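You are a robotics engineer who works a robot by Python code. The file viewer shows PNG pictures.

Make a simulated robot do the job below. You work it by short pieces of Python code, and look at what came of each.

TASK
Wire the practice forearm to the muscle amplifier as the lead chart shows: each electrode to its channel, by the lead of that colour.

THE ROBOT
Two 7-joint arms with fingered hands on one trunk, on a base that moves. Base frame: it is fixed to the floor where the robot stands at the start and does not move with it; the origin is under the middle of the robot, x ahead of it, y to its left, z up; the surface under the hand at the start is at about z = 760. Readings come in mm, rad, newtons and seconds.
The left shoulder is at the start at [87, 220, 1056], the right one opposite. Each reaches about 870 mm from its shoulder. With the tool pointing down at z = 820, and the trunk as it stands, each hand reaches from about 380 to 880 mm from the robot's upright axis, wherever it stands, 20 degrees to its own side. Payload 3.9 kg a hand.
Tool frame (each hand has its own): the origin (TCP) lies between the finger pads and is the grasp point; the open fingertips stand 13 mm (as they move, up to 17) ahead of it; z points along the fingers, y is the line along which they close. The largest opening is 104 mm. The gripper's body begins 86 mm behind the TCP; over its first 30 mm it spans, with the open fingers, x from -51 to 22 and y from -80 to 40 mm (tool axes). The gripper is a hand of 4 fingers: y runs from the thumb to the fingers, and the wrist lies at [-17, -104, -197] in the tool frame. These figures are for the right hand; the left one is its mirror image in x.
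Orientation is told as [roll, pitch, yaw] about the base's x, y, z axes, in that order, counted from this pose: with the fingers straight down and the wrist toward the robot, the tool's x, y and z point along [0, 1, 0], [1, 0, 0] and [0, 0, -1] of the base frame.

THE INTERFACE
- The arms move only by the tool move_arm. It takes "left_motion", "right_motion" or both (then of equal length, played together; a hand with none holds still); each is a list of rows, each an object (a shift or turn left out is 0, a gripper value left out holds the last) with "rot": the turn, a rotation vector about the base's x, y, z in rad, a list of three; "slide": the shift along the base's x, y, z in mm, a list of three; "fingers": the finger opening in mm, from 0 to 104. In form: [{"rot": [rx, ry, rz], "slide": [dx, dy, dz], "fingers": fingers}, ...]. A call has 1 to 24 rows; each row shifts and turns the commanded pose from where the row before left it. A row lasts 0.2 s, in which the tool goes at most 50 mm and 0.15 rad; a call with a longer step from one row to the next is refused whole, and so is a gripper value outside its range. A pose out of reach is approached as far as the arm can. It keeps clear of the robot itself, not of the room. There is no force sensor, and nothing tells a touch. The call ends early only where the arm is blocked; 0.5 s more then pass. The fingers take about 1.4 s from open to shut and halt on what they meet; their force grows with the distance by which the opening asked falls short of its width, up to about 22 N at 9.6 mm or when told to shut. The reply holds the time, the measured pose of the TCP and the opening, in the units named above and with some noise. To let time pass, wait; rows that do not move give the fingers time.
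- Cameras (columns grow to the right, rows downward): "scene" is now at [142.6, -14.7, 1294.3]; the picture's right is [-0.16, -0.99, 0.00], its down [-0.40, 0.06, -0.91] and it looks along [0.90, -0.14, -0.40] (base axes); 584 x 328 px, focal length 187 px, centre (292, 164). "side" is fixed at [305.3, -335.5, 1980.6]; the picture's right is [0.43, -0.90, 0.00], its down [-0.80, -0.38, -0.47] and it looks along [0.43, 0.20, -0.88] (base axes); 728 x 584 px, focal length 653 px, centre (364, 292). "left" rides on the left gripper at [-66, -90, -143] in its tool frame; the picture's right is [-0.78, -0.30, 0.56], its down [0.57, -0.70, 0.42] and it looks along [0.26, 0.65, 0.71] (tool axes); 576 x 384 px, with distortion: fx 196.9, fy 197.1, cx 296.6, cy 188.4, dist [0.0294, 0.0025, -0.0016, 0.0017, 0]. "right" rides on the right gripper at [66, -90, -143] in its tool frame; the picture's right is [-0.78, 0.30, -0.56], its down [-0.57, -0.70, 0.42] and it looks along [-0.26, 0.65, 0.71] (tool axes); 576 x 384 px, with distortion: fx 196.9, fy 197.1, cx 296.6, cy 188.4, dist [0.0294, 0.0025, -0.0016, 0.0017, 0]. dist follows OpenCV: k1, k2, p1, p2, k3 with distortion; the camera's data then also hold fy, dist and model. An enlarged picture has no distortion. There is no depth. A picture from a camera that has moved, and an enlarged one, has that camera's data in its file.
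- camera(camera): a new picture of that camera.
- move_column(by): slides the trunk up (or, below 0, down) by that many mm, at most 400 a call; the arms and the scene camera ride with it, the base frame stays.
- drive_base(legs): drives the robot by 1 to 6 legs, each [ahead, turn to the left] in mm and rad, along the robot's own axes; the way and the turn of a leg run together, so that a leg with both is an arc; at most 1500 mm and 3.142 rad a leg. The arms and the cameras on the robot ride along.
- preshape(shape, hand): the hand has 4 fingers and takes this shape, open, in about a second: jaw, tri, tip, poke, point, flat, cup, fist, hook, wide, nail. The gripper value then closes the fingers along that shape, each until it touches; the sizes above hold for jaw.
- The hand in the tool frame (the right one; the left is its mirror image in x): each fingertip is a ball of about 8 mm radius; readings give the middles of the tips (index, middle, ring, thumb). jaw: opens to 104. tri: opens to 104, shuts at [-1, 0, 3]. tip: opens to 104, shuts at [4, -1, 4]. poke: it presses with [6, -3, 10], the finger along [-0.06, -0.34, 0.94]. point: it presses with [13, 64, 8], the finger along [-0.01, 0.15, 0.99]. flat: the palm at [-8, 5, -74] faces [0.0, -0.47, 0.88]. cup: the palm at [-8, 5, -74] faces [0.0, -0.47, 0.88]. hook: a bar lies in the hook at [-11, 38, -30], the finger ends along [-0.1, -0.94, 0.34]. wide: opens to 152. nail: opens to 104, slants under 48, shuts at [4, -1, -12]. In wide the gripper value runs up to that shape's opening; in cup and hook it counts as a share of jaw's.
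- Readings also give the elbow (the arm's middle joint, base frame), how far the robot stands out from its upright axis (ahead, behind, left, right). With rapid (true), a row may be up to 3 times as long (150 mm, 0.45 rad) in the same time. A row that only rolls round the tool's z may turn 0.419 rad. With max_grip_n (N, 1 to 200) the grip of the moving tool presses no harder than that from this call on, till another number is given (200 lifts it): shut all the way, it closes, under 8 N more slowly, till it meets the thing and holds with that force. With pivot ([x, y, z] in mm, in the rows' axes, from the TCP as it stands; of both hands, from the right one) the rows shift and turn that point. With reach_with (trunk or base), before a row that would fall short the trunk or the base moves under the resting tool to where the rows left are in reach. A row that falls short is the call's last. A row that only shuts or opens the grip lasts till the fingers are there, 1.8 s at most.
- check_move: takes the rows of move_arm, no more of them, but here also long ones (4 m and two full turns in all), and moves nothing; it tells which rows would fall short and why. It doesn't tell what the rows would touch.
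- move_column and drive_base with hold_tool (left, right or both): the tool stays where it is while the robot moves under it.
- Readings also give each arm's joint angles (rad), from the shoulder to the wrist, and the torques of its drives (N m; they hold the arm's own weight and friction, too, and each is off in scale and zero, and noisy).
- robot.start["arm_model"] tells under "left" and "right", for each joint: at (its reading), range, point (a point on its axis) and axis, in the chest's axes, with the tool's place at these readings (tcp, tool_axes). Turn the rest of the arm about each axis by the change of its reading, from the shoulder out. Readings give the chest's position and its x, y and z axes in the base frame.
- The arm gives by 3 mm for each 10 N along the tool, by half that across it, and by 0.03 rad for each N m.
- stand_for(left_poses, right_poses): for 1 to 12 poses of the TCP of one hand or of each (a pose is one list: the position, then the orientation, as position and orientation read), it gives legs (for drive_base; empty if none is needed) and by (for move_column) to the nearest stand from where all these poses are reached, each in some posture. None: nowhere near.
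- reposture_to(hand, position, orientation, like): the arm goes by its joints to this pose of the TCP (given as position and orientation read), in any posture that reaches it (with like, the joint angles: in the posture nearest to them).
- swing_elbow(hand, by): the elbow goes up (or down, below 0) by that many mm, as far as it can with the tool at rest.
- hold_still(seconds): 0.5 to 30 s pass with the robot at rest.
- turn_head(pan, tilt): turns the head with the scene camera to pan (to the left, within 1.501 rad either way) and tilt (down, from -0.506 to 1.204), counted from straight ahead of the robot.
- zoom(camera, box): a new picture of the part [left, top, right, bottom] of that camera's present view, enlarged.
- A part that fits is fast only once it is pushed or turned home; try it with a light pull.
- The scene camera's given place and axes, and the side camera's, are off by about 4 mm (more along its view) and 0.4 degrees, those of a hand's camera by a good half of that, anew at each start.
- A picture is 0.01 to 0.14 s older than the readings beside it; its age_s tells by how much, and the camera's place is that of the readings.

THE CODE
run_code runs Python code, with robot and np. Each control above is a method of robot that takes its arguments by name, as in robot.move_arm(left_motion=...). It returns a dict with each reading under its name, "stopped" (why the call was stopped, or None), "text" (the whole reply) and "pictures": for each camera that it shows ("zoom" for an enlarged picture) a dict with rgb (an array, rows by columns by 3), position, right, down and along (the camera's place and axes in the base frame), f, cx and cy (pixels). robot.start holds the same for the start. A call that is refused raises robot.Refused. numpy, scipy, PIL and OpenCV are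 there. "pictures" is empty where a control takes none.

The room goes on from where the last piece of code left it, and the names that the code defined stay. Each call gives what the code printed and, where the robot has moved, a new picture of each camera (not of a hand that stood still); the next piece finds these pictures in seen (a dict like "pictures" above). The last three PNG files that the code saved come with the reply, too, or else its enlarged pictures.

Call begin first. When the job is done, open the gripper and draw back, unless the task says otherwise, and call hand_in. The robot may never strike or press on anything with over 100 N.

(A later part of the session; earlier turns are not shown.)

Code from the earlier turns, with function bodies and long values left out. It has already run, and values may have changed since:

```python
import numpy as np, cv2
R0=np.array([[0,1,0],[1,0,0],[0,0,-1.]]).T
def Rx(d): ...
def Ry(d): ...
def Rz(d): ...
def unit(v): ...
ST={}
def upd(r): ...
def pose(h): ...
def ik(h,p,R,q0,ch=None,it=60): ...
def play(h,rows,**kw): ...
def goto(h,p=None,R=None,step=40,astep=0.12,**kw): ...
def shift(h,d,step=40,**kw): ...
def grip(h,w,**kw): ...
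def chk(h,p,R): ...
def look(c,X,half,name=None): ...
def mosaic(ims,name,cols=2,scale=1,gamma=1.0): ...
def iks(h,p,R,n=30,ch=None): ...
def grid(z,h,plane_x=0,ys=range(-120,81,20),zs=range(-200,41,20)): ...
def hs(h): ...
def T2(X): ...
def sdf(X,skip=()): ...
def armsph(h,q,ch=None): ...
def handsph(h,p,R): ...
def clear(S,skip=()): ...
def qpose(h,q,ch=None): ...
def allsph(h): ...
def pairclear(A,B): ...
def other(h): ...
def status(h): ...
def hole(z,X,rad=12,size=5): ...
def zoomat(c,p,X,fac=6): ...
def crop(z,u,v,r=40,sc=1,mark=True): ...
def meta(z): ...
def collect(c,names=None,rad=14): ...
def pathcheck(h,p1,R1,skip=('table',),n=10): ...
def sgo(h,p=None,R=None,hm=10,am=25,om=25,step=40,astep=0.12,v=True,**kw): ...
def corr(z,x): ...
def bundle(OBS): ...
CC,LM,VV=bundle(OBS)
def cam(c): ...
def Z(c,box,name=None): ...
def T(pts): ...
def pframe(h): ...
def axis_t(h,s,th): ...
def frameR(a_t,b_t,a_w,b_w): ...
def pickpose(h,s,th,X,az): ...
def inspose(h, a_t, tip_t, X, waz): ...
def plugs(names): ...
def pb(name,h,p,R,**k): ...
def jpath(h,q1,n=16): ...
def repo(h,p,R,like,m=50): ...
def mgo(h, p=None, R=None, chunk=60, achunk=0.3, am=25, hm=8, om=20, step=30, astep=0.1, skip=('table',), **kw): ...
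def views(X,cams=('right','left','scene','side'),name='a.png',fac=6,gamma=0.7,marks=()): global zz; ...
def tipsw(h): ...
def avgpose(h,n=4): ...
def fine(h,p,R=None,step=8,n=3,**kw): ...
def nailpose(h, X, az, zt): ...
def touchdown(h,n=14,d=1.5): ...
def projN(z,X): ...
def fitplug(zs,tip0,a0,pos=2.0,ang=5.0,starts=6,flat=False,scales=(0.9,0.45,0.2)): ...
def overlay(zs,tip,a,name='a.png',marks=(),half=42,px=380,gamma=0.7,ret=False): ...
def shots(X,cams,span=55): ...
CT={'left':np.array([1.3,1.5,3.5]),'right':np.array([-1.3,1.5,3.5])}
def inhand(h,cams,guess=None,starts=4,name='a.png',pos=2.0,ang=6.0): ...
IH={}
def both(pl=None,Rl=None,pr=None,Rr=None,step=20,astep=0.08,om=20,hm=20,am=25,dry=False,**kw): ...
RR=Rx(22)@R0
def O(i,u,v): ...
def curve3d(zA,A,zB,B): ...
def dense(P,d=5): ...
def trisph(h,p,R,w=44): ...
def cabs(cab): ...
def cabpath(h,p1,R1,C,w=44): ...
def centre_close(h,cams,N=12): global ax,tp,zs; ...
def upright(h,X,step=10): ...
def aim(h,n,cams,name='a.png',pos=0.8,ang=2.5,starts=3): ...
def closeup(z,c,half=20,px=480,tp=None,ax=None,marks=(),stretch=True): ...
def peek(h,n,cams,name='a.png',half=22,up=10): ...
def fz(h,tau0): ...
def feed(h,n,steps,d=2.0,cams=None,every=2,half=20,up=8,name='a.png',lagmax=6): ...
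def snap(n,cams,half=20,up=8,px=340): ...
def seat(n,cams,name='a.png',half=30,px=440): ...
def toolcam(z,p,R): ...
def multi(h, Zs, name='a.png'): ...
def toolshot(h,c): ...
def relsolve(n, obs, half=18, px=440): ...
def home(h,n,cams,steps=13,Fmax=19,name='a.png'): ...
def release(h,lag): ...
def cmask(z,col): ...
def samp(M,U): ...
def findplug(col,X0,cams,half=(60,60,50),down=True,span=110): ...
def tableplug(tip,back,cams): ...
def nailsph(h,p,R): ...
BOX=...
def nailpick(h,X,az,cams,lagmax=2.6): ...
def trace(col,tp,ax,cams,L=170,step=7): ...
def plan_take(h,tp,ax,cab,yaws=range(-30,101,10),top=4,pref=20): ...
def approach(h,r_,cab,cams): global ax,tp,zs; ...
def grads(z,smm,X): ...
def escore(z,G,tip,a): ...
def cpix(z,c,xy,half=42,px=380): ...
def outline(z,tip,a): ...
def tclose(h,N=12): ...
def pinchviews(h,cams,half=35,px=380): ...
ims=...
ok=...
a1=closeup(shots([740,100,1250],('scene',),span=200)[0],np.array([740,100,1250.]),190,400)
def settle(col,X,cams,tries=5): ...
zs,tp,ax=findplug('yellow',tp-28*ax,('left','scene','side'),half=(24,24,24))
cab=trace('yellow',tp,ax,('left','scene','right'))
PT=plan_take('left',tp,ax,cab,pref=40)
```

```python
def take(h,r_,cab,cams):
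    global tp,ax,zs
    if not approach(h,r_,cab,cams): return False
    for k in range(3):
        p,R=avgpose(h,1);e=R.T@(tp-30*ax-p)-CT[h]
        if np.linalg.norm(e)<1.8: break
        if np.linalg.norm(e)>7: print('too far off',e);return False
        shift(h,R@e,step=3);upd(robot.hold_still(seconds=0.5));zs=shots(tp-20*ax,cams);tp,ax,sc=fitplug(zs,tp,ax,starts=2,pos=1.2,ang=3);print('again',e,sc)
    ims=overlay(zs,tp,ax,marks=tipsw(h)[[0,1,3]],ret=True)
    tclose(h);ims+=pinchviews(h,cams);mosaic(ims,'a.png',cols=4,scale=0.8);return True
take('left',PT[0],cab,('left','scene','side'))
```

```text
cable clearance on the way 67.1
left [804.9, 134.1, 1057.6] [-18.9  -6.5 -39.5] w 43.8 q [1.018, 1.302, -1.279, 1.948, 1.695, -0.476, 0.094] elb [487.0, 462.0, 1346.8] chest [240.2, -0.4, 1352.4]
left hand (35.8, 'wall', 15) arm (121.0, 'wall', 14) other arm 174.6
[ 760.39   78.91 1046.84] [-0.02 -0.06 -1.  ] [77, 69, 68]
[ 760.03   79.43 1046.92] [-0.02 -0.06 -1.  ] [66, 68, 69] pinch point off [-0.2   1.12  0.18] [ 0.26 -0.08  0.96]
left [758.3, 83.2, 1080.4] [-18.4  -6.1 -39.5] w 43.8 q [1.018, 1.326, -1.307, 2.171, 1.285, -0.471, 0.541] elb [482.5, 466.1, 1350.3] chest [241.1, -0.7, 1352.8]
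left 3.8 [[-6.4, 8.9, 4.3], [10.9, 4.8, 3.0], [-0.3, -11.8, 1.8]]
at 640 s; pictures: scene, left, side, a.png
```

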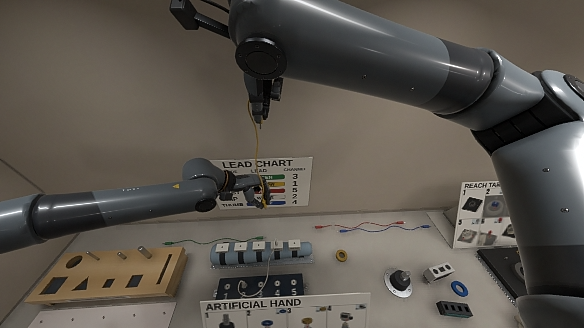

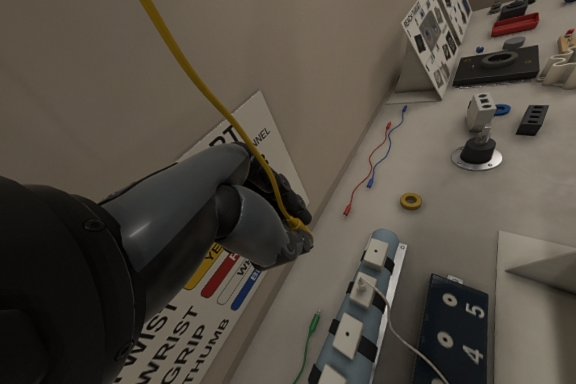

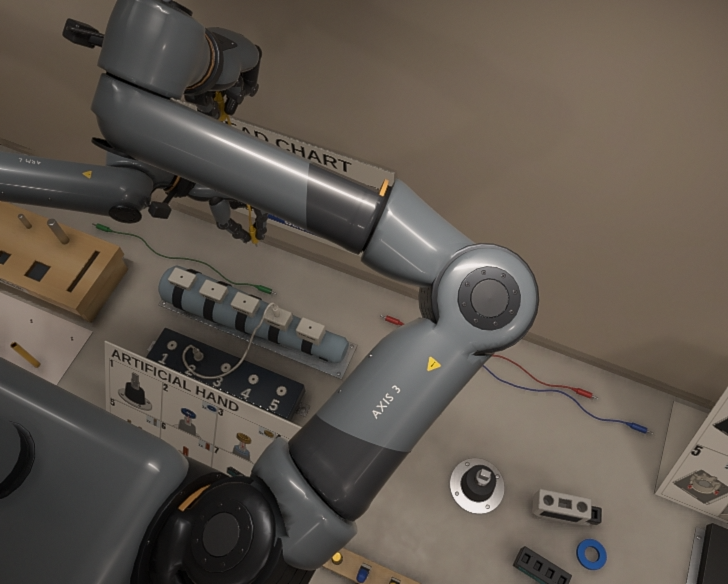

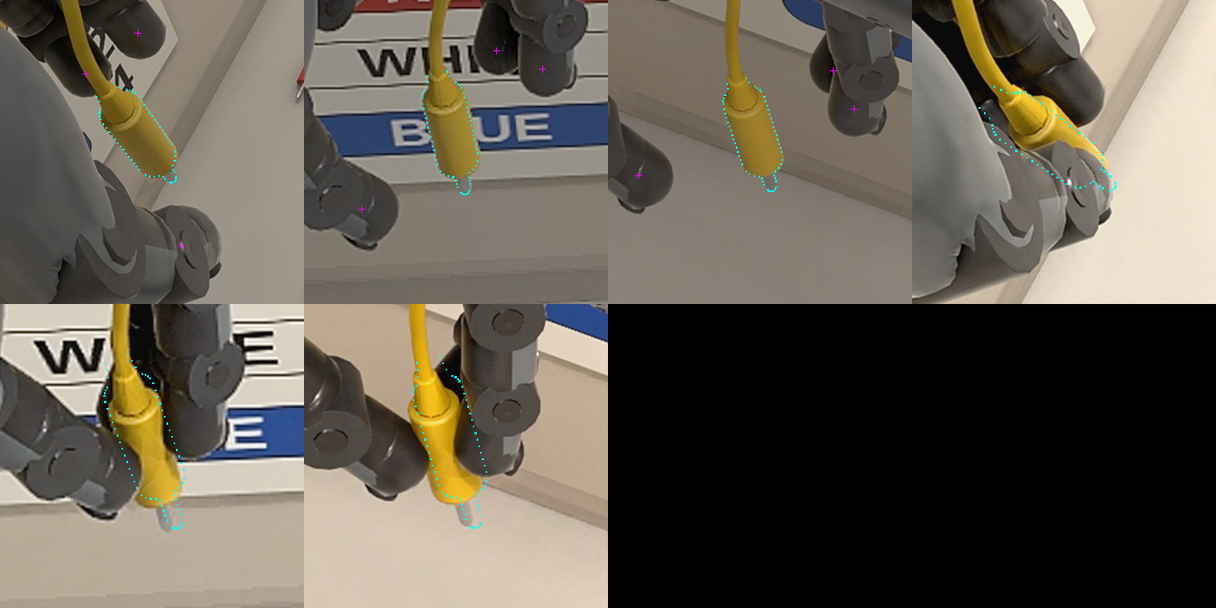

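```python
IH['right']=(np.array([-5.5,-1.4,33.5]),unit([-0.12,-0.12,1]))
def calib(h,X,wazs,name='a.png'):
    Zs=[];t,a=IH[h]
    for waz in wazs:
        if mgo(h,*inspose(h,a,t,X,waz),chunk=120,achunk=0.8):
            z=toolshot(h,other(h))
            if z is not None: Zs.append(z)
    multi(h,Zs,name=None);multi(h,Zs,name=name);print(ST[h+'_grip_width'],np.array(ST[h+'_fingertips'])[[0,1,3]].tolist())
RLo=Rz(-70)@Ry(-28)@R0
tR,aR=IH['right']
ok=both([750,260,1080],Rz(-60)@R0,[730,80,1270],Rz(20)@R0) and both([760,340,1000],RLo,*inspose('right',aR,tR,[720,150,1020],-150))
upd(robot.turn_head(pan=0.1,tilt=1.0))
if ok: calib('right',[720,150,990],(-160,-125,-95))
```

```text
left [749.5, 260.4, 1081.3] [ -0.3   0.1 -60.3] w 3.8 q [0.97, 1.627, -1.199, 2.089, 1.916, -0.674, -0.555] elb [410.6, 494.3, 1402.0] chest [241.5, 1.0, 1355.6]
right [731.3, 81.5, 1269.4] [-0.2  0.2 20.5] w 0.9 q [1.515, 0.754, -1.143, 2.142, 1.084, -1.492, 1.349] elb [600.5, -315.3, 1404.1] chest [241.5, 1.0, 1355.6]
clear (85.1, 'wall', 15, 'left') (157.0, 'wall', 14, 'left') 138.9
left [760.7, 338.3, 999.3] [  0.1 -28.  -69.6] w 3.5 q [0.456, 1.365, -0.763, 1.393, 2.717, -1.04, -1.728] elb [409.2, 494.6, 1298.8] chest [241.6, -0.2, 1350.0]
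right [716.1, 149.4, 1053.8] [ 7.  -6.9 13.1] w 0.9 q [1.223, 0.466, -1.567, 1.955, 0.372, -1.307, 1.787] elb [606.9, -264.3, 1272.2] chest [241.6, -0.2, 1350.0]
clear (95.6, 'wall', 15, 'left') (113.3, 'wall', 13, 'left') 139.2
right [718.7, 152.7, 1023.5] [ 6.6 -6.7  2.9] w 0.9 q [1.187, 0.361, -1.597, 1.854, 0.34, -1.431, 1.929] elb [600.6, -239.0, 1250.4] chest [241.3, 0.4, 1348.8]
right hand (133.9, 'card', 26) arm (85.2, 'card', 13) other arm 138.4
right [716.7, 148.0, 1023.3] [ 6.9 -6.8 38.3] w 0.9 q [1.255, 0.592, -1.658, 1.922, 0.396, -0.822, 1.471] elb [599.5, -297.8, 1290.4] chest [240.8, 0.6, 1350.3]
right hand (134.3, 'card', 28) arm (104.7, 'card', 13) other arm 131.3
right [718.9, 148.8, 1023.5] [ 6.9 -6.7 68.1] w 0.9 q [1.581, 0.599, -1.92, 1.812, 0.855, -0.213, 0.955] elb [616.1, -274.4, 1377.5] chest [241.1, 0.7, 1347.4]
right hand (126.8, 'wall', 15) arm (149.3, 'card', 13) other arm 127.2
right tool tip [-7.22 -1.47 34.06] axis [-0.098, -0.144, 0.985] res [(0.4, -0.1, 72), (0.6, 0.1, 67), (0.3, -0.1, 51)]
right tool tip [-7.19 -1.48 34.08] axis [-0.087, -0.144, 0.986] res [(0.3, -0.2, 72), (0.6, 0.4, 68), (0.4, -0.3, 52)]
0.9 [[7.1, 8.0, 4.0], [-10.0, 6.0, 4.1], [0.9, -9.5, 3.1]]
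at 653 s; pictures: scene, right, left, side, a.png
```

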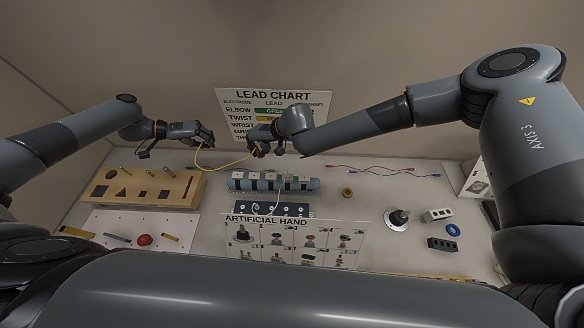

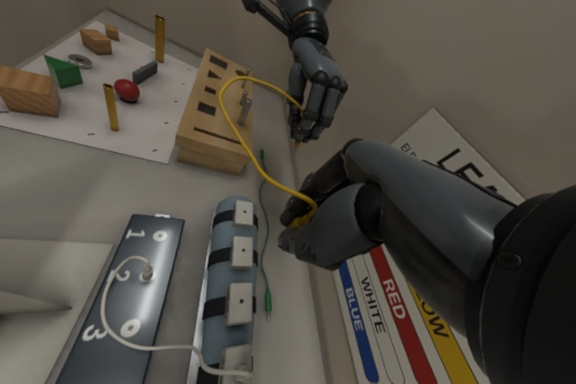

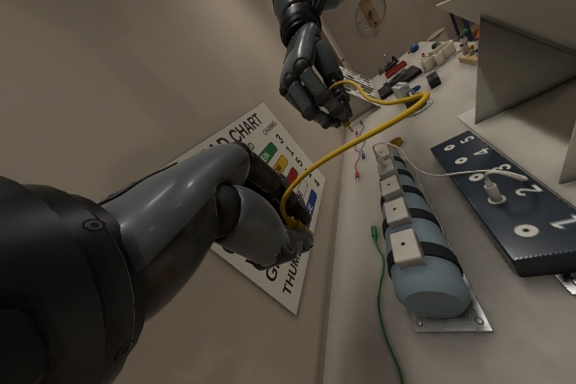

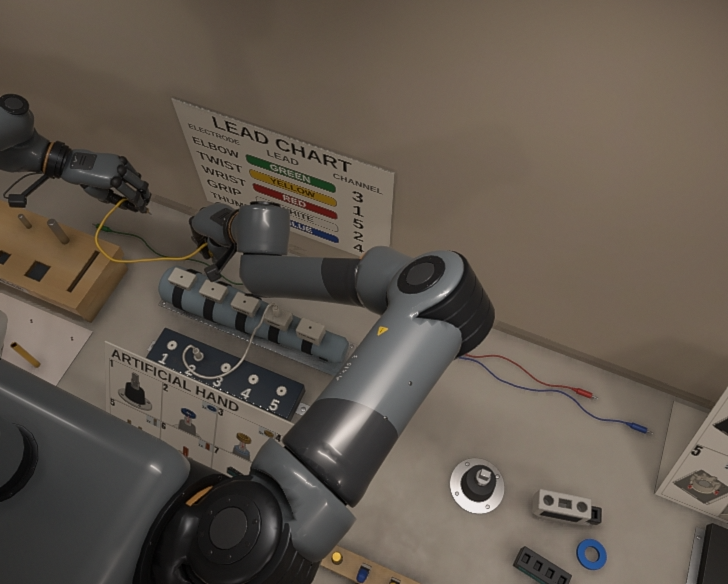

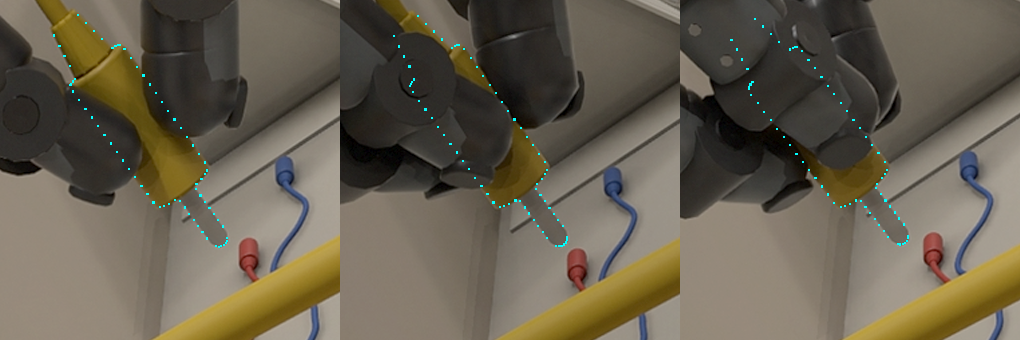

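```python
def addplug(n):
    c=T2(LM[n]);BOX.append(('plug'+n,(c[0]-7,c[1]-7,c[2]),(c[0]+7,c[1]+7,c[2]+42)))
addplug('grip');addplug('2')
def above(h,n,waz,cams):
    t,a=IH[h];p,R=inspose(h,a,t,LM[n]-[0,0,16],waz);A=trisph(h,p,R,3);print('seated clearance',clear(A,('amp','table','electrodes','arm')),clear(A,('amp','table','electrodes')))
    ok=mgo(h,*inspose(h,a,t,LM[n]+[0,0,70],waz),chunk=50) and mgo(h,*inspose(h,a,t,LM[n]+[0,0,20],waz),chunk=30)
    if ok:
        upright(h,LM[n]+[0,0,5],step=5);status(h);peek(h,n,cams,half=18,up=7)
mgo('left',[765,350,965],RLo)
above('right','twist',-95,('left','scene','right'))
```

```text
left [764.0, 348.7, 966.2] [  0.1 -27.9 -70.2] w 2.9 q [0.4, 1.227, -0.651, 1.26, 2.581, -1.124, -1.735] elb [414.9, 482.0, 1261.0] chest [241.3, 0.1, 1349.8]
left hand (91.8, 'wall', 15) arm (111.7, 'wall', 13) other arm 144.3
seated clearance (75.3, 'pluggrip', 26) (27.3, 'arm', 16)
right [719.6, 189.3, 963.9] [ 4.7 -8.2 72.3] w 0.2 q [1.422, 0.403, -1.897, 1.578, 0.764, -0.188, 0.887] elb [617.7, -236.5, 1316.3] chest [242.1, 0.0, 1349.8]
right hand (90.7, 'electrodes', 16) arm (113.8, 'card', 13) other arm 98.1
right [718.5, 190.4, 914.0] [ 5.  -8.5 72.7] w 0.2 q [1.304, 0.332, -1.906, 1.44, 0.723, -0.141, 0.836] elb [610.9, -225.4, 1276.9] chest [242.5, 0.2, 1349.8]
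right hand (40.7, 'electrodes', 16) arm (96.7, 'card', 13) other arm 101.4
right hand (24.0, 'electrodes', 16) arm (94.2, 'card', 12) other arm 105.7
predicted tip - hole [-0.95 -0.38  3.74] tilt [-0.36  0.05] 0.2 [[7.1, 8.0, 4.0], [-10.9, 5.6, 4.5], [0.9, -9.5, 3.1]]
at 661 s; pictures: scene, right, left, side, a.png
```

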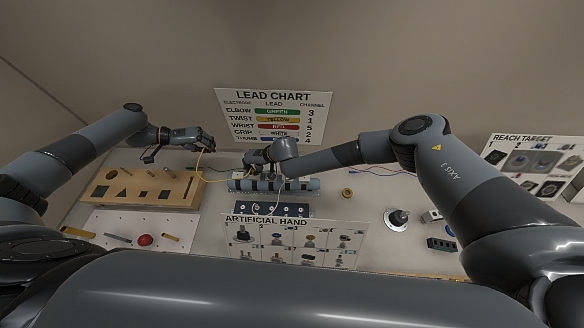

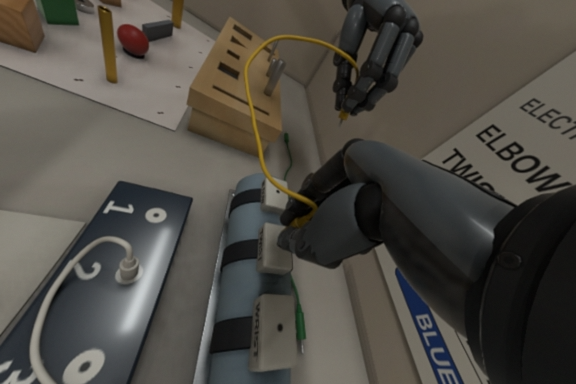

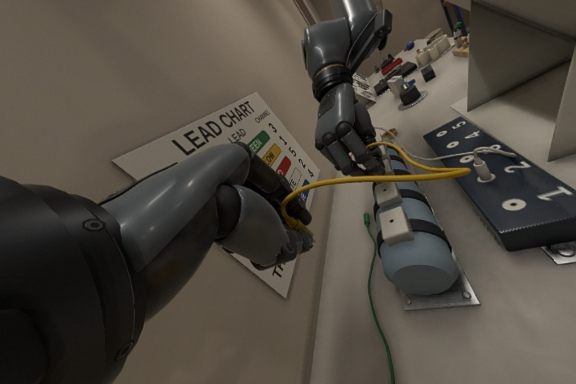

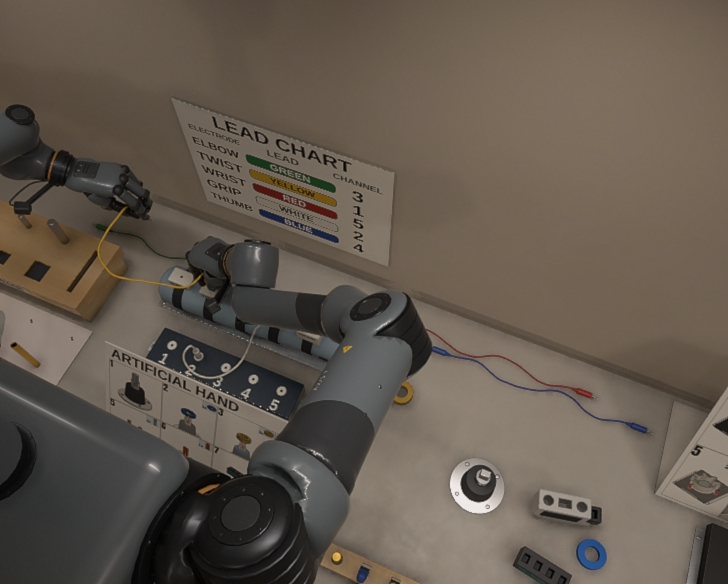

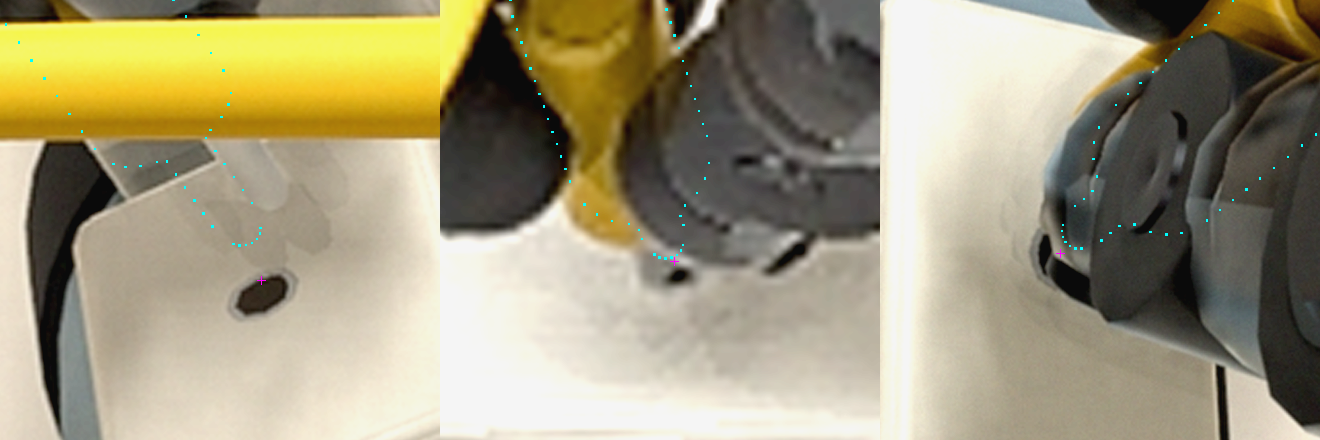

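```python
shift('right',[0,0,75],step=15)
for h in('right','left'): grip(h,0,max_grip_n=20)
for k in range(3):
    upd(robot.hold_still(seconds=4));print([(ST[h+'_grip_width'],np.array(ST[h+'_fingertips'])[[0,1,3]].tolist()) for h in('right','left')])
mgo('left',[770,370,975],Rz(-75)@Ry(-28)@R0)
IH['right']=(np.array([-4,-1.5,34.]),unit([-0.03,-0.14,1]))
calib('right',[722,170,960],(-150,-95))
```

```text
[(0.4, [[7.1, 8.0, 4.0], [-11.9, 7.1, 4.2], [1.5, -9.1, 1.6]]), (0.2, [[-7.3, 8.0, 3.4], [11.6, 4.0, 4.1], [-0.1, -10.3, 2.5]])]
[(0.4, [[7.1, 8.0, 4.0], [-11.9, 7.1, 4.2], [1.5, -9.1, 1.6]]), (0.4, [[-7.3, 8.0, 3.4], [11.6, 4.0, 4.1], [-0.1, -10.3, 2.5]])]
[(0.4, [[7.1, 8.0, 4.0], [-11.9, 7.1, 4.2], [1.5, -9.1, 1.6]]), (0.4, [[-7.3, 8.0, 3.4], [11.6, 4.0, 4.1], [-0.1, -10.3, 2.5]])]
left [769.8, 370.0, 974.9] [  0.1 -28.1 -74.9] w 0.1 q [0.459, 1.159, -0.597, 1.108, 2.496, -1.311, -1.745] elb [433.1, 471.9, 1251.6] chest [242.7, 1.4, 1348.7]
left hand (83.1, 'wall', 15) arm (90.5, 'wall', 13) other arm 120.9
right [716.7, 171.4, 996.2] [ 1.5 -7.7 21.6] w 0.5 q [1.091, 0.344, -1.581, 1.773, 0.241, -1.225, 1.593] elb [586.6, -243.5, 1224.3] chest [241.4, 0.2, 1349.3]
right hand (101.0, 'card', 28) arm (62.3, 'card', 13) other arm 143.2
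right [718.2, 167.3, 993.2] [ 1.8 -8.4 76.3] w 0.7 q [1.497, 0.508, -1.909, 1.707, 0.789, -0.187, 0.819] elb [620.8, -258.1, 1347.0] chest [242.1, 0.7, 1350.0]
right hand (119.9, 'electrodes', 16) arm (129.7, 'card', 13) other arm 142.4
right tool tip [-2.23 -1.36 30.82] axis [-0.003, -0.154, 0.988] res [(0.2, -0.0, 73), (0.1, -0.1, 64)]
right tool tip [-2.16 -1.3  30.72] axis [-0.008, -0.157, 0.988] res [(0.2, -0.0, 72), (0.2, 0.0, 64)]
0.7 [[6.7, 9.0, 4.0], [-11.1, 6.6, 3.9], [0.7, -7.8, 1.3]]
at 683 s; pictures: scene, right, left, side, a.png
```

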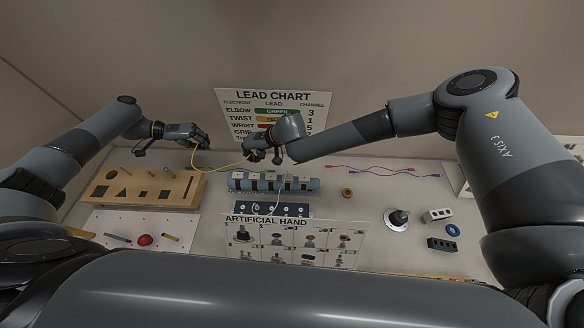

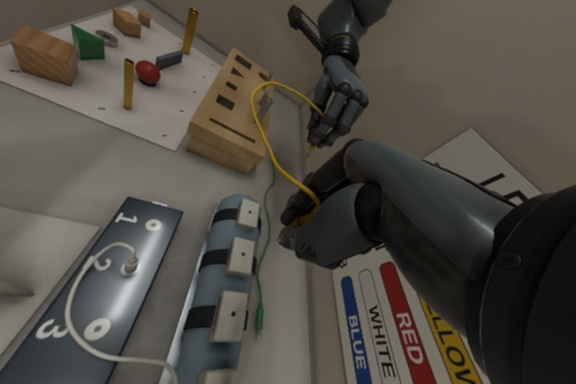

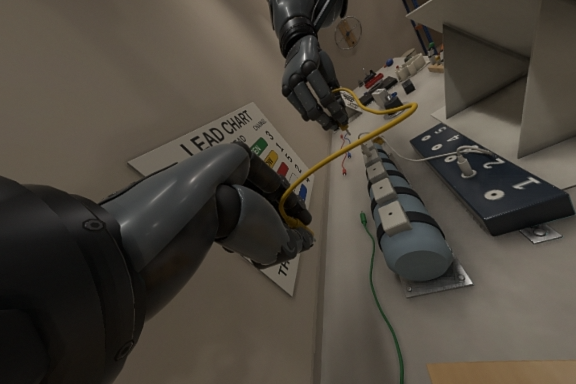

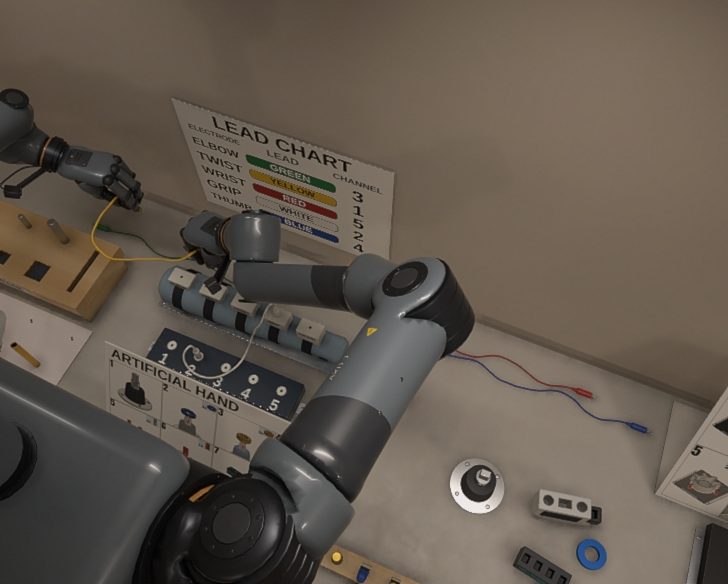

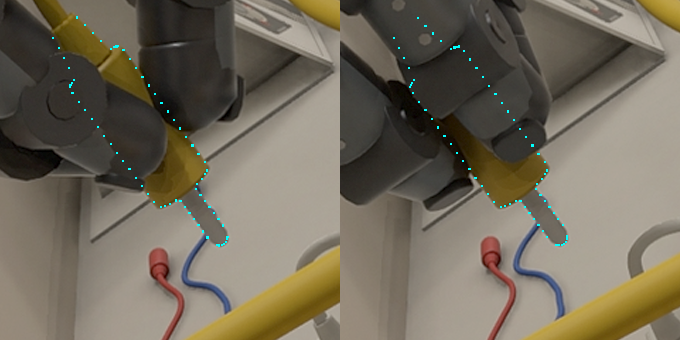

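```python
grip('left',0,max_grip_n=12);grip('right',0,max_grip_n=12)
mgo('left',[770,365,990],Rz(-72)@Ry(-22)@R0)
above('right','twist',-95,('left','scene','right'))
```

```text
left [770.1, 364.0, 989.8] [ -0.3 -22.1 -71.7] w 2.3 q [0.433, 1.271, -0.623, 1.314, 2.457, -1.147, -1.609] elb [419.4, 489.1, 1274.7] chest [242.2, 0.2, 1350.0]
left hand (81.3, 'wall', 15) arm (100.8, 'wall', 13) other arm 132.7
seated clearance (72.5, 'pluggrip', 26) (23.3, 'arm', 16)
right [721.3, 189.1, 959.7] [ 0.7 -9.2 78.3] w 0.5 q [1.426, 0.401, -1.911, 1.569, 0.764, -0.152, 0.775] elb [620.0, -232.5, 1318.5] chest [242.4, 0.5, 1350.0]
right hand (86.2, 'electrodes', 16) arm (114.5, 'card', 13) other arm 115.1
right [721.3, 187.1, 909.4] [ 0.3 -8.8 77.9] w 0.1 q [1.293, 0.335, -1.901, 1.443, 0.705, -0.145, 0.731] elb [608.4, -227.6, 1272.3] chest [242.1, 0.5, 1350.0]
right hand (36.0, 'electrodes', 16) arm (94.1, 'card', 13) other arm 122.5
right hand (21.4, 'electrodes', 16) arm (91.6, 'card', 12) other arm 126.3
predicted tip - hole [ 0.   -1.88  5.17] tilt [ 0.15 -0.05] 0.1 [[6.7, 7.7, 4.0], [-11.4, 7.6, 3.4], [1.5, -9.1, 2.2]]
at 691 s; pictures: scene, right, left, side, a.png
```

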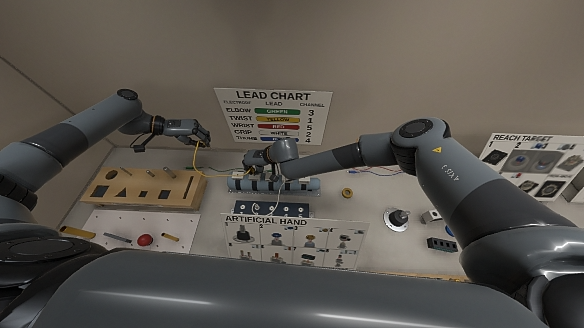

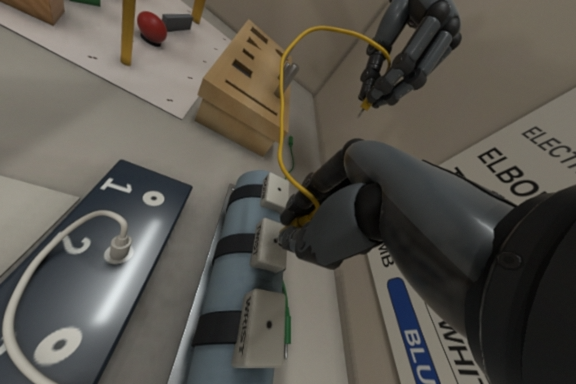

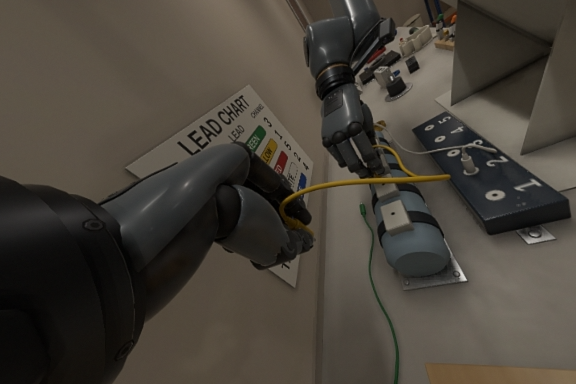

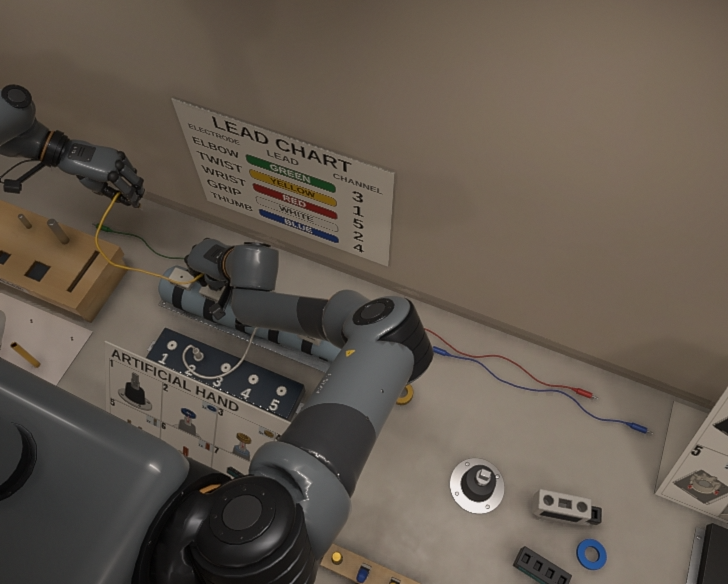

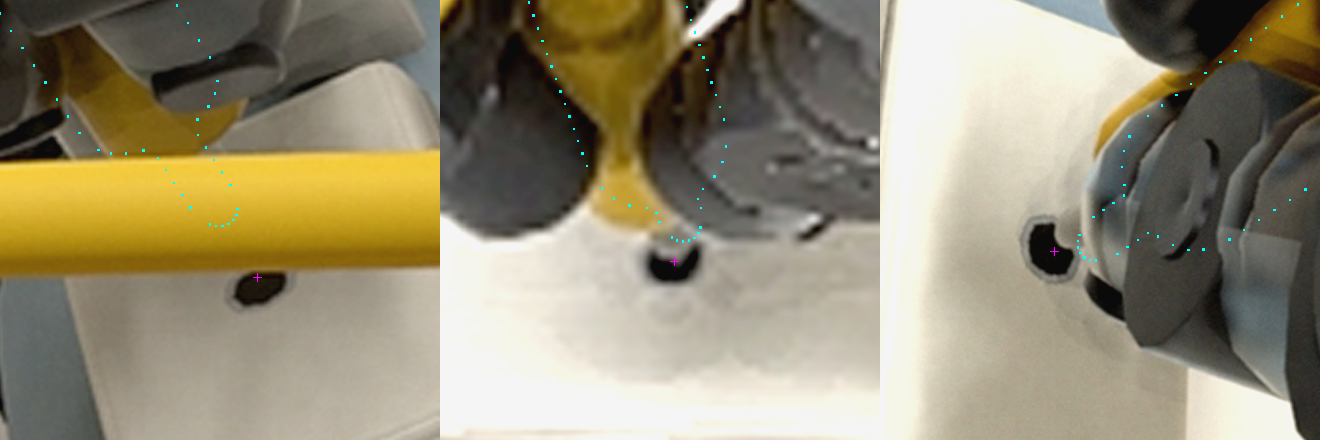

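```python
mgo('left',[770,355,950],Rz(-70)@Ry(-36)@R0)
tp,ax,_=peek('right','twist',('left','scene','right'),half=18,up=7)
```

```text
left [769.4, 356.1, 950.2] [ -0.1 -35.9 -70.1] w 2.3 q [0.368, 1.038, -0.469, 1.026, 2.515, -1.318, -1.81] elb [424.5, 456.6, 1215.1] chest [242.5, 0.4, 1350.0]
left hand (80.3, 'pegs', 26) arm (107.8, 'wall', 13) other arm 117.8
predicted tip - hole [ 0.1  -1.83  5.24] tilt [0.24 0.11] 0.1 [[6.7, 7.7, 4.0], [-11.4, 7.6, 3.4], [1.5, -9.1, 2.2]]
at 693 s; pictures: scene, left, side, a.png
```

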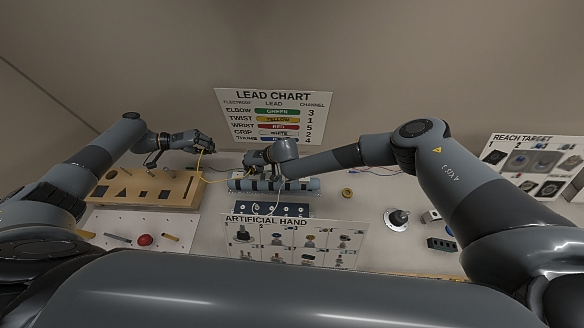

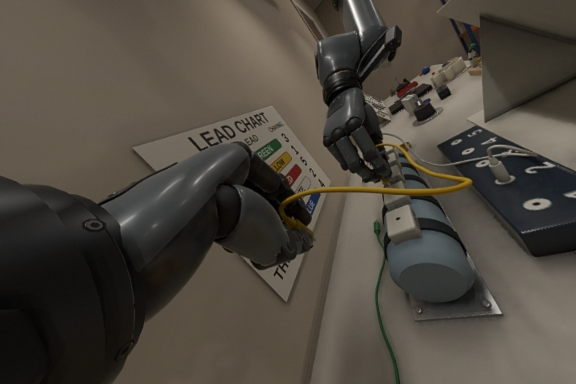

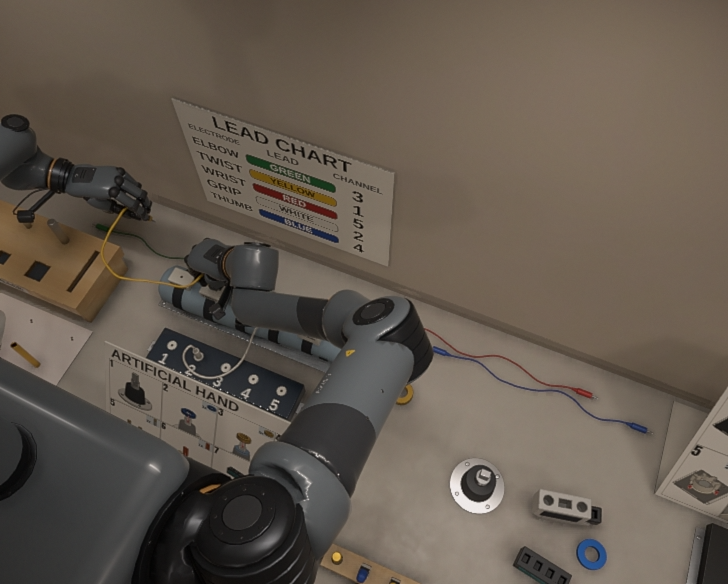

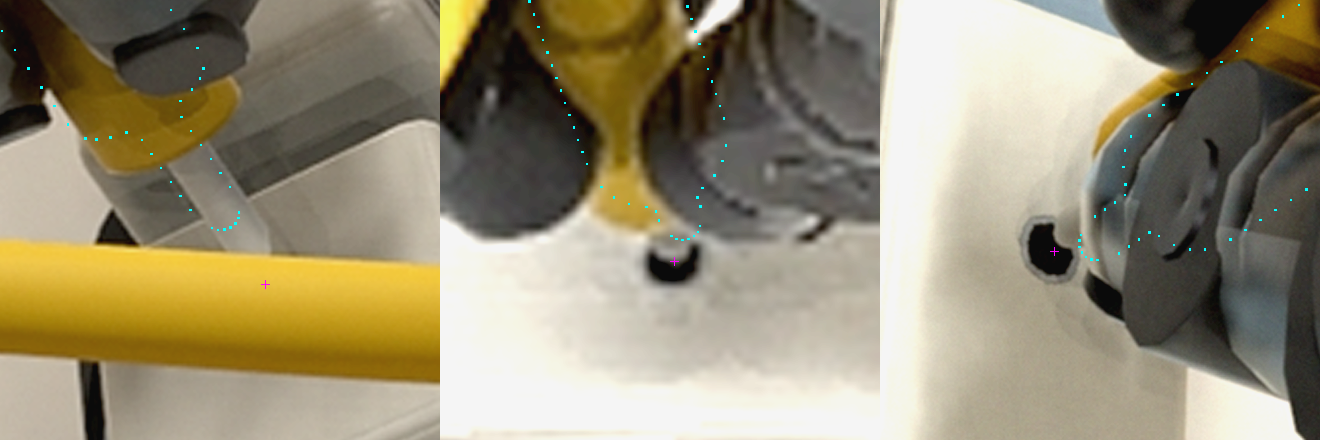

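```python
mgo('left',[765,350,1010],Rz(-70)@Ry(-24)@R0)
tp,ax,_=peek('right','twist',('left','scene','right'),half=18,up=7)
```

```text
left [766.2, 347.8, 1008.0] [  0.3 -24.1 -70.1] w 2.3 q [0.319, 1.297, -0.49, 1.438, 2.449, -1.093, -1.546] elb [397.7, 493.2, 1273.2] chest [242.0, 0.1, 1350.0]
left hand (88.3, 'wall', 15) arm (118.3, 'wall', 13) other arm 115.1
predicted tip - hole [ 0.05 -1.85  5.24] tilt [0.24 0.11] 0.1 [[6.7, 7.7, 4.0], [-11.4, 7.6, 3.4], [1.5, -9.1, 2.2]]
at 695 s; pictures: scene, left, side, a.png
```

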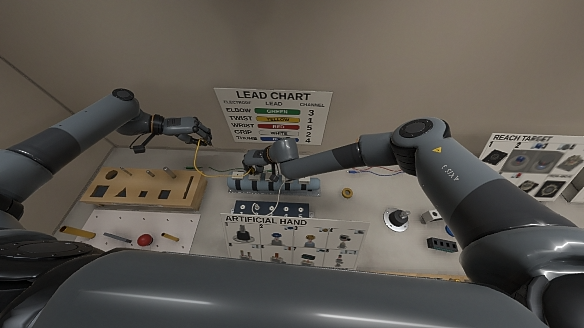

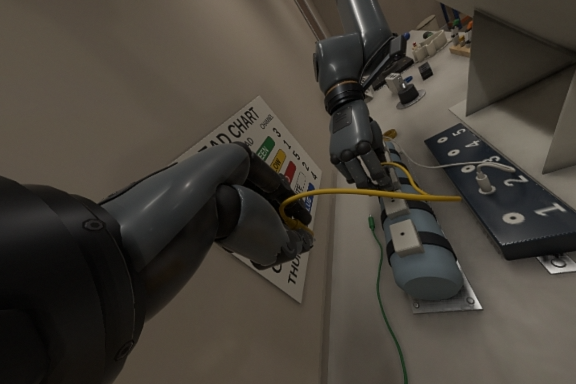

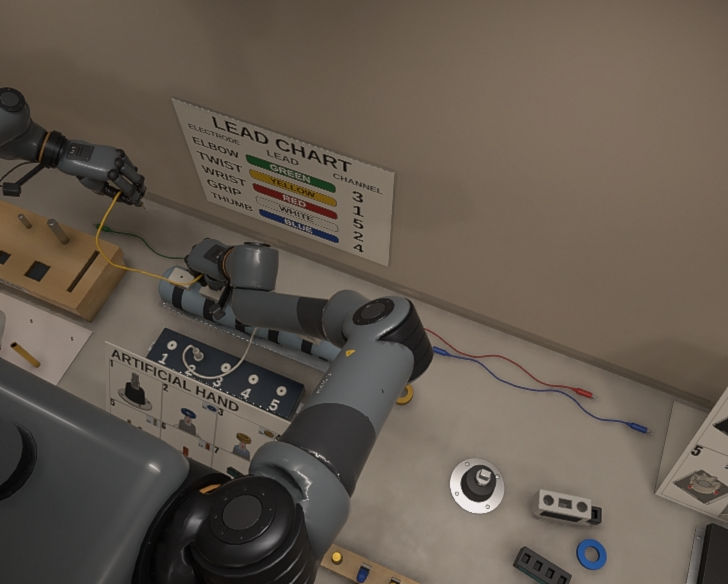

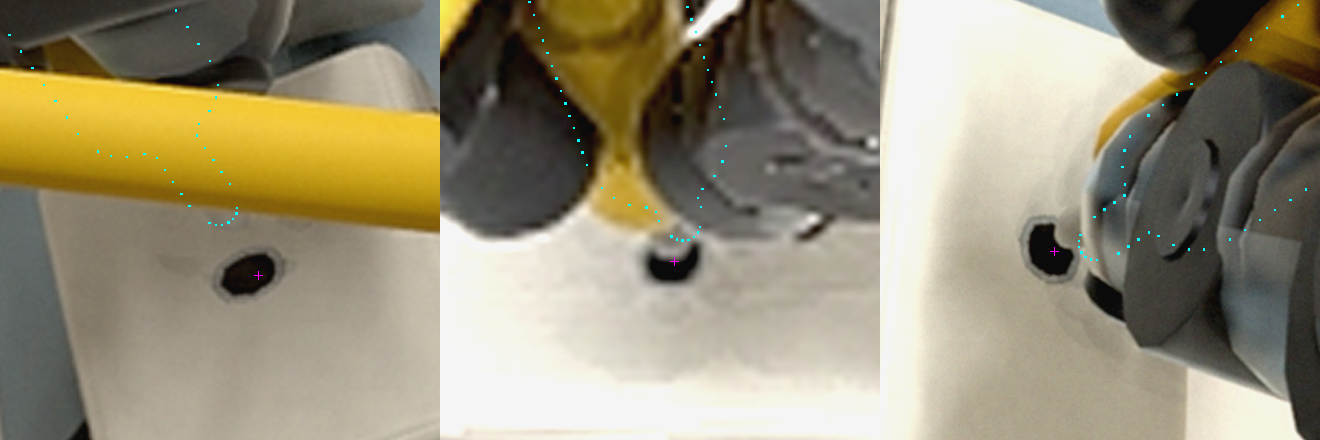

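```python
d=relsolve('twist',{'left':((231,205),(247,274)),'scene':((672,243),(673,263)),'right':((1076,229),(1049,249))})
shift('right',[-0.8*d[0],-0.8*d[1],-(d[2]-1.5)],step=2)
tp,ax,_=peek('right','twist',('left','scene','right'),half=18,up=7)
```

```text
tip - hole [-1.56 -1.33  4.85] res px [-2. -0.  0. -0. -3. -1.]
predicted tip - hole [-0.01 -0.88  1.7 ] tilt [0.08 0.01] 0.1 [[6.7, 7.7, 4.0], [-11.4, 7.6, 3.4], [1.5, -9.1, 2.2]]
at 698 s; pictures: scene, right, side, a.png
```

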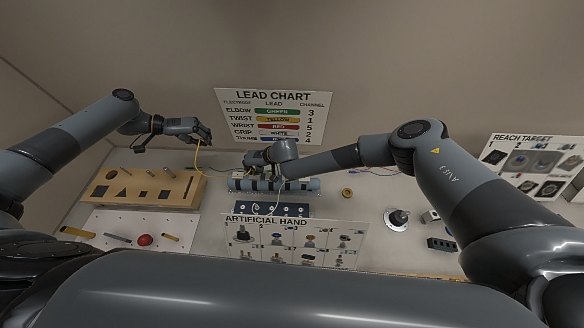

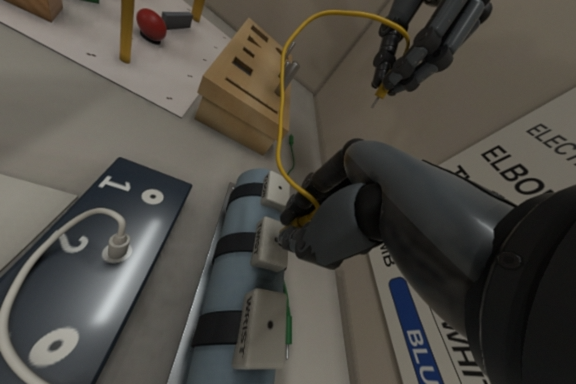

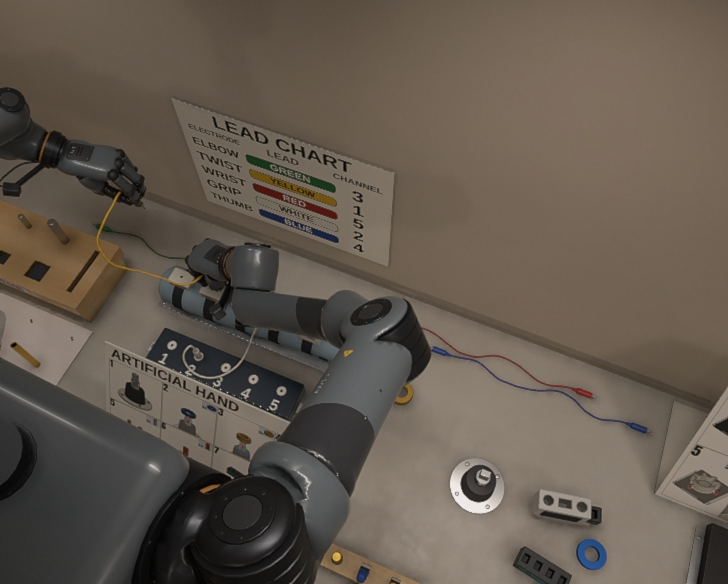

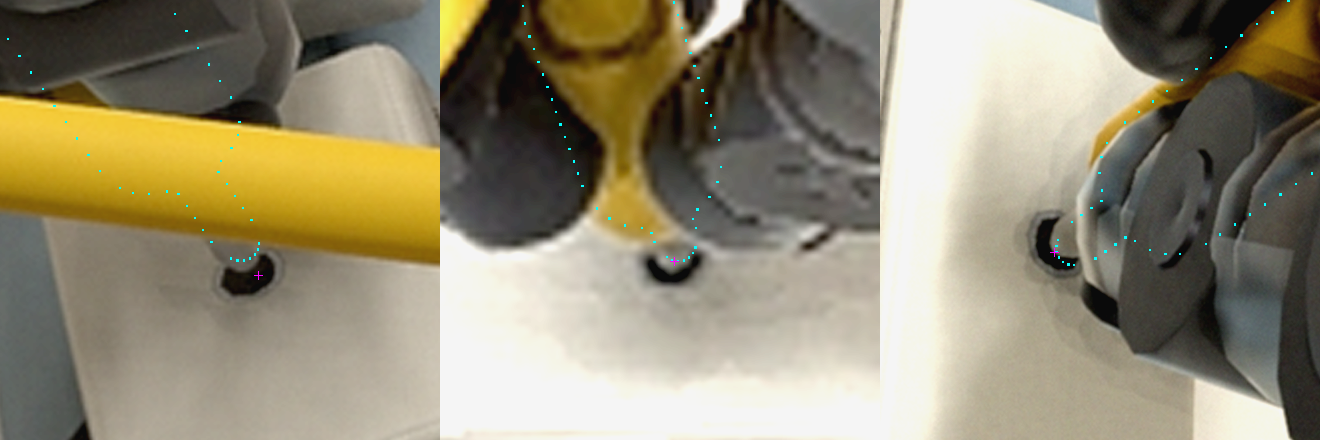

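```python
shift('right',[0.4,0.4,0],step=2)
feed('right','twist',4,cams=('scene',),every=2,half=16,up=6,lagmax=3,name='b.png')
if pose('right')[0][2]<LM['twist'][2]+30.7-3:
    lag=home('right','twist',('scene','right'))
```

```text
cmd 2.0 lag -0.6 [722.8 188.  888.6] F [ 1.1  1.4 -2. ] 0.1 [[6.7, 7.7, 4.0], [-11.4, 7.6, 3.4], [1.5, -9.1, 2.2]]
cmd 4.0 lag -0.2 [722.7 188.1 887. ] F [ 2.6  2.8 -1.5] 0.3 [[6.7, 7.7, 4.0], [-11.4, 7.6, 3.4], [1.5, -9.1, 2.2]]
cmd 6.0 lag 2.0 [723.5 187.6 887.2] F [0.6 0.5 2.7] 0.3 [[6.7, 7.7, 4.0], [-11.4, 7.6, 3.4], [1.5, -9.1, 2.2]]
cmd 8.0 lag 0.7 [723.5 188.  883.9] F [-0.  -0.3  3.8] 0.4 [[6.7, 7.7, 4.0], [-11.4, 7.6, 3.4], [1.5, -9.1, 2.2]]
1.5:z884.1 F3 | 3.0:z883.6 F4 | 4.5:z880.8 F3 | 6.0:z880.3 F7 | 7.5:z879.5 F8 | 9.0:z878.2 F7 | 10.5:z876.2 F7 | 12.0:z875.9 F12 | 13.5:z875.8 F13 | 15.0:z876.3 F15 [721.8 187.2 876.3] [ 0. -1. 15.] 0.6 [[6.7, 7.7, 4.0], [-11.1, 5.2, 3.5], [0.4, -7.7, 1.5]]
at 710 s; pictures: scene, right, side, b.png, a.png
```

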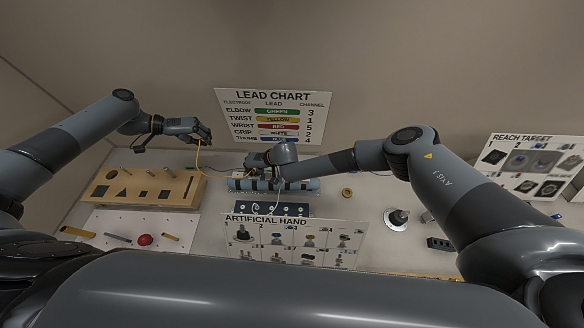

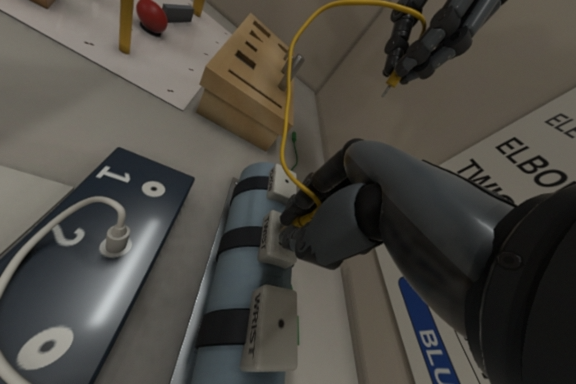

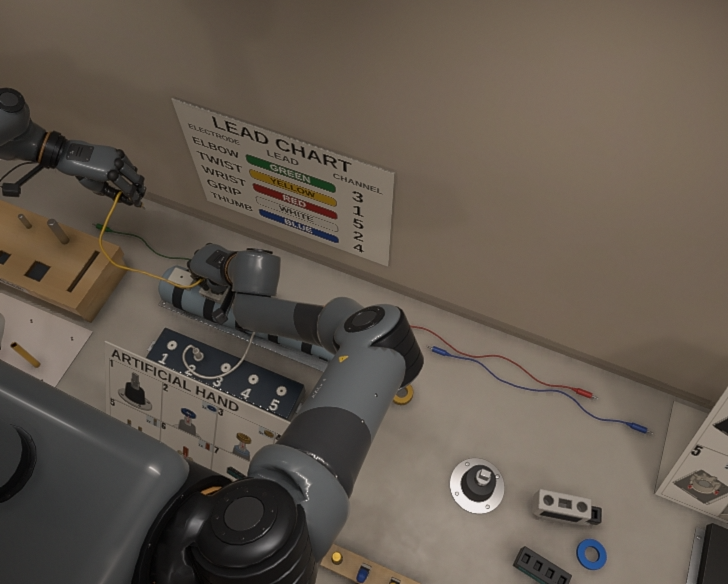

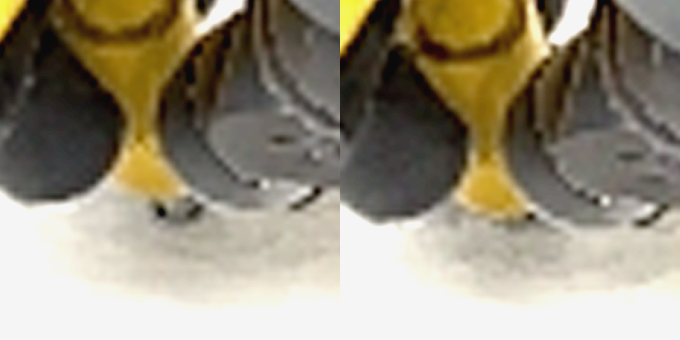

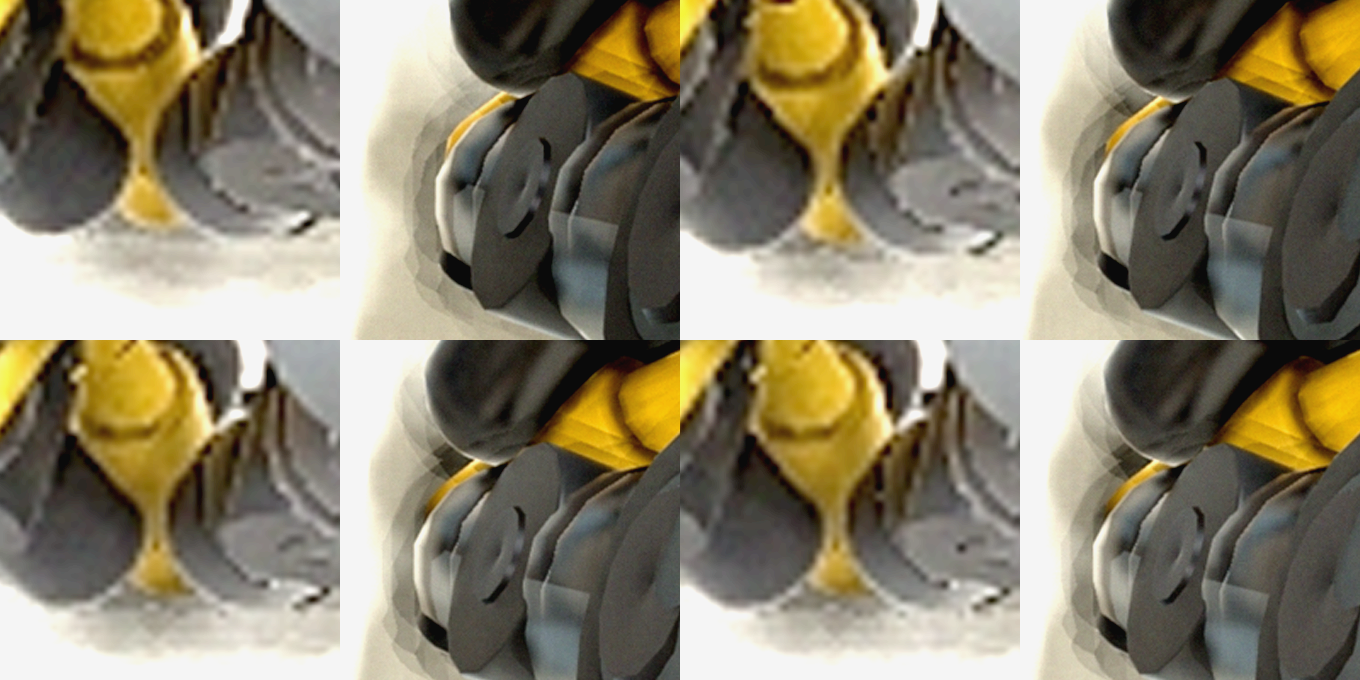

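```python
def more(h,n=3):
    tau0=np.array(ST[h+'_joint torques'])
    for k in range(n):
        shift(h,[0,0,-1.5],step=2);upd(robot.hold_still(seconds=0.5));print(pose(h)[0],fz(h,tau0).round(0))
more('right',3)
mosaic(snap('twist',('left','scene','right'),16,6),'a.png',cols=4)
```

```text
[721.8 187.2 876.2] [-0. -1.  2.]
[721.8 187.1 876. ] [-0. -3.  7.]
[721.8 187.1 875.9] [-1. -4. 10.]
at 713 s; pictures: scene, side, a.png
```

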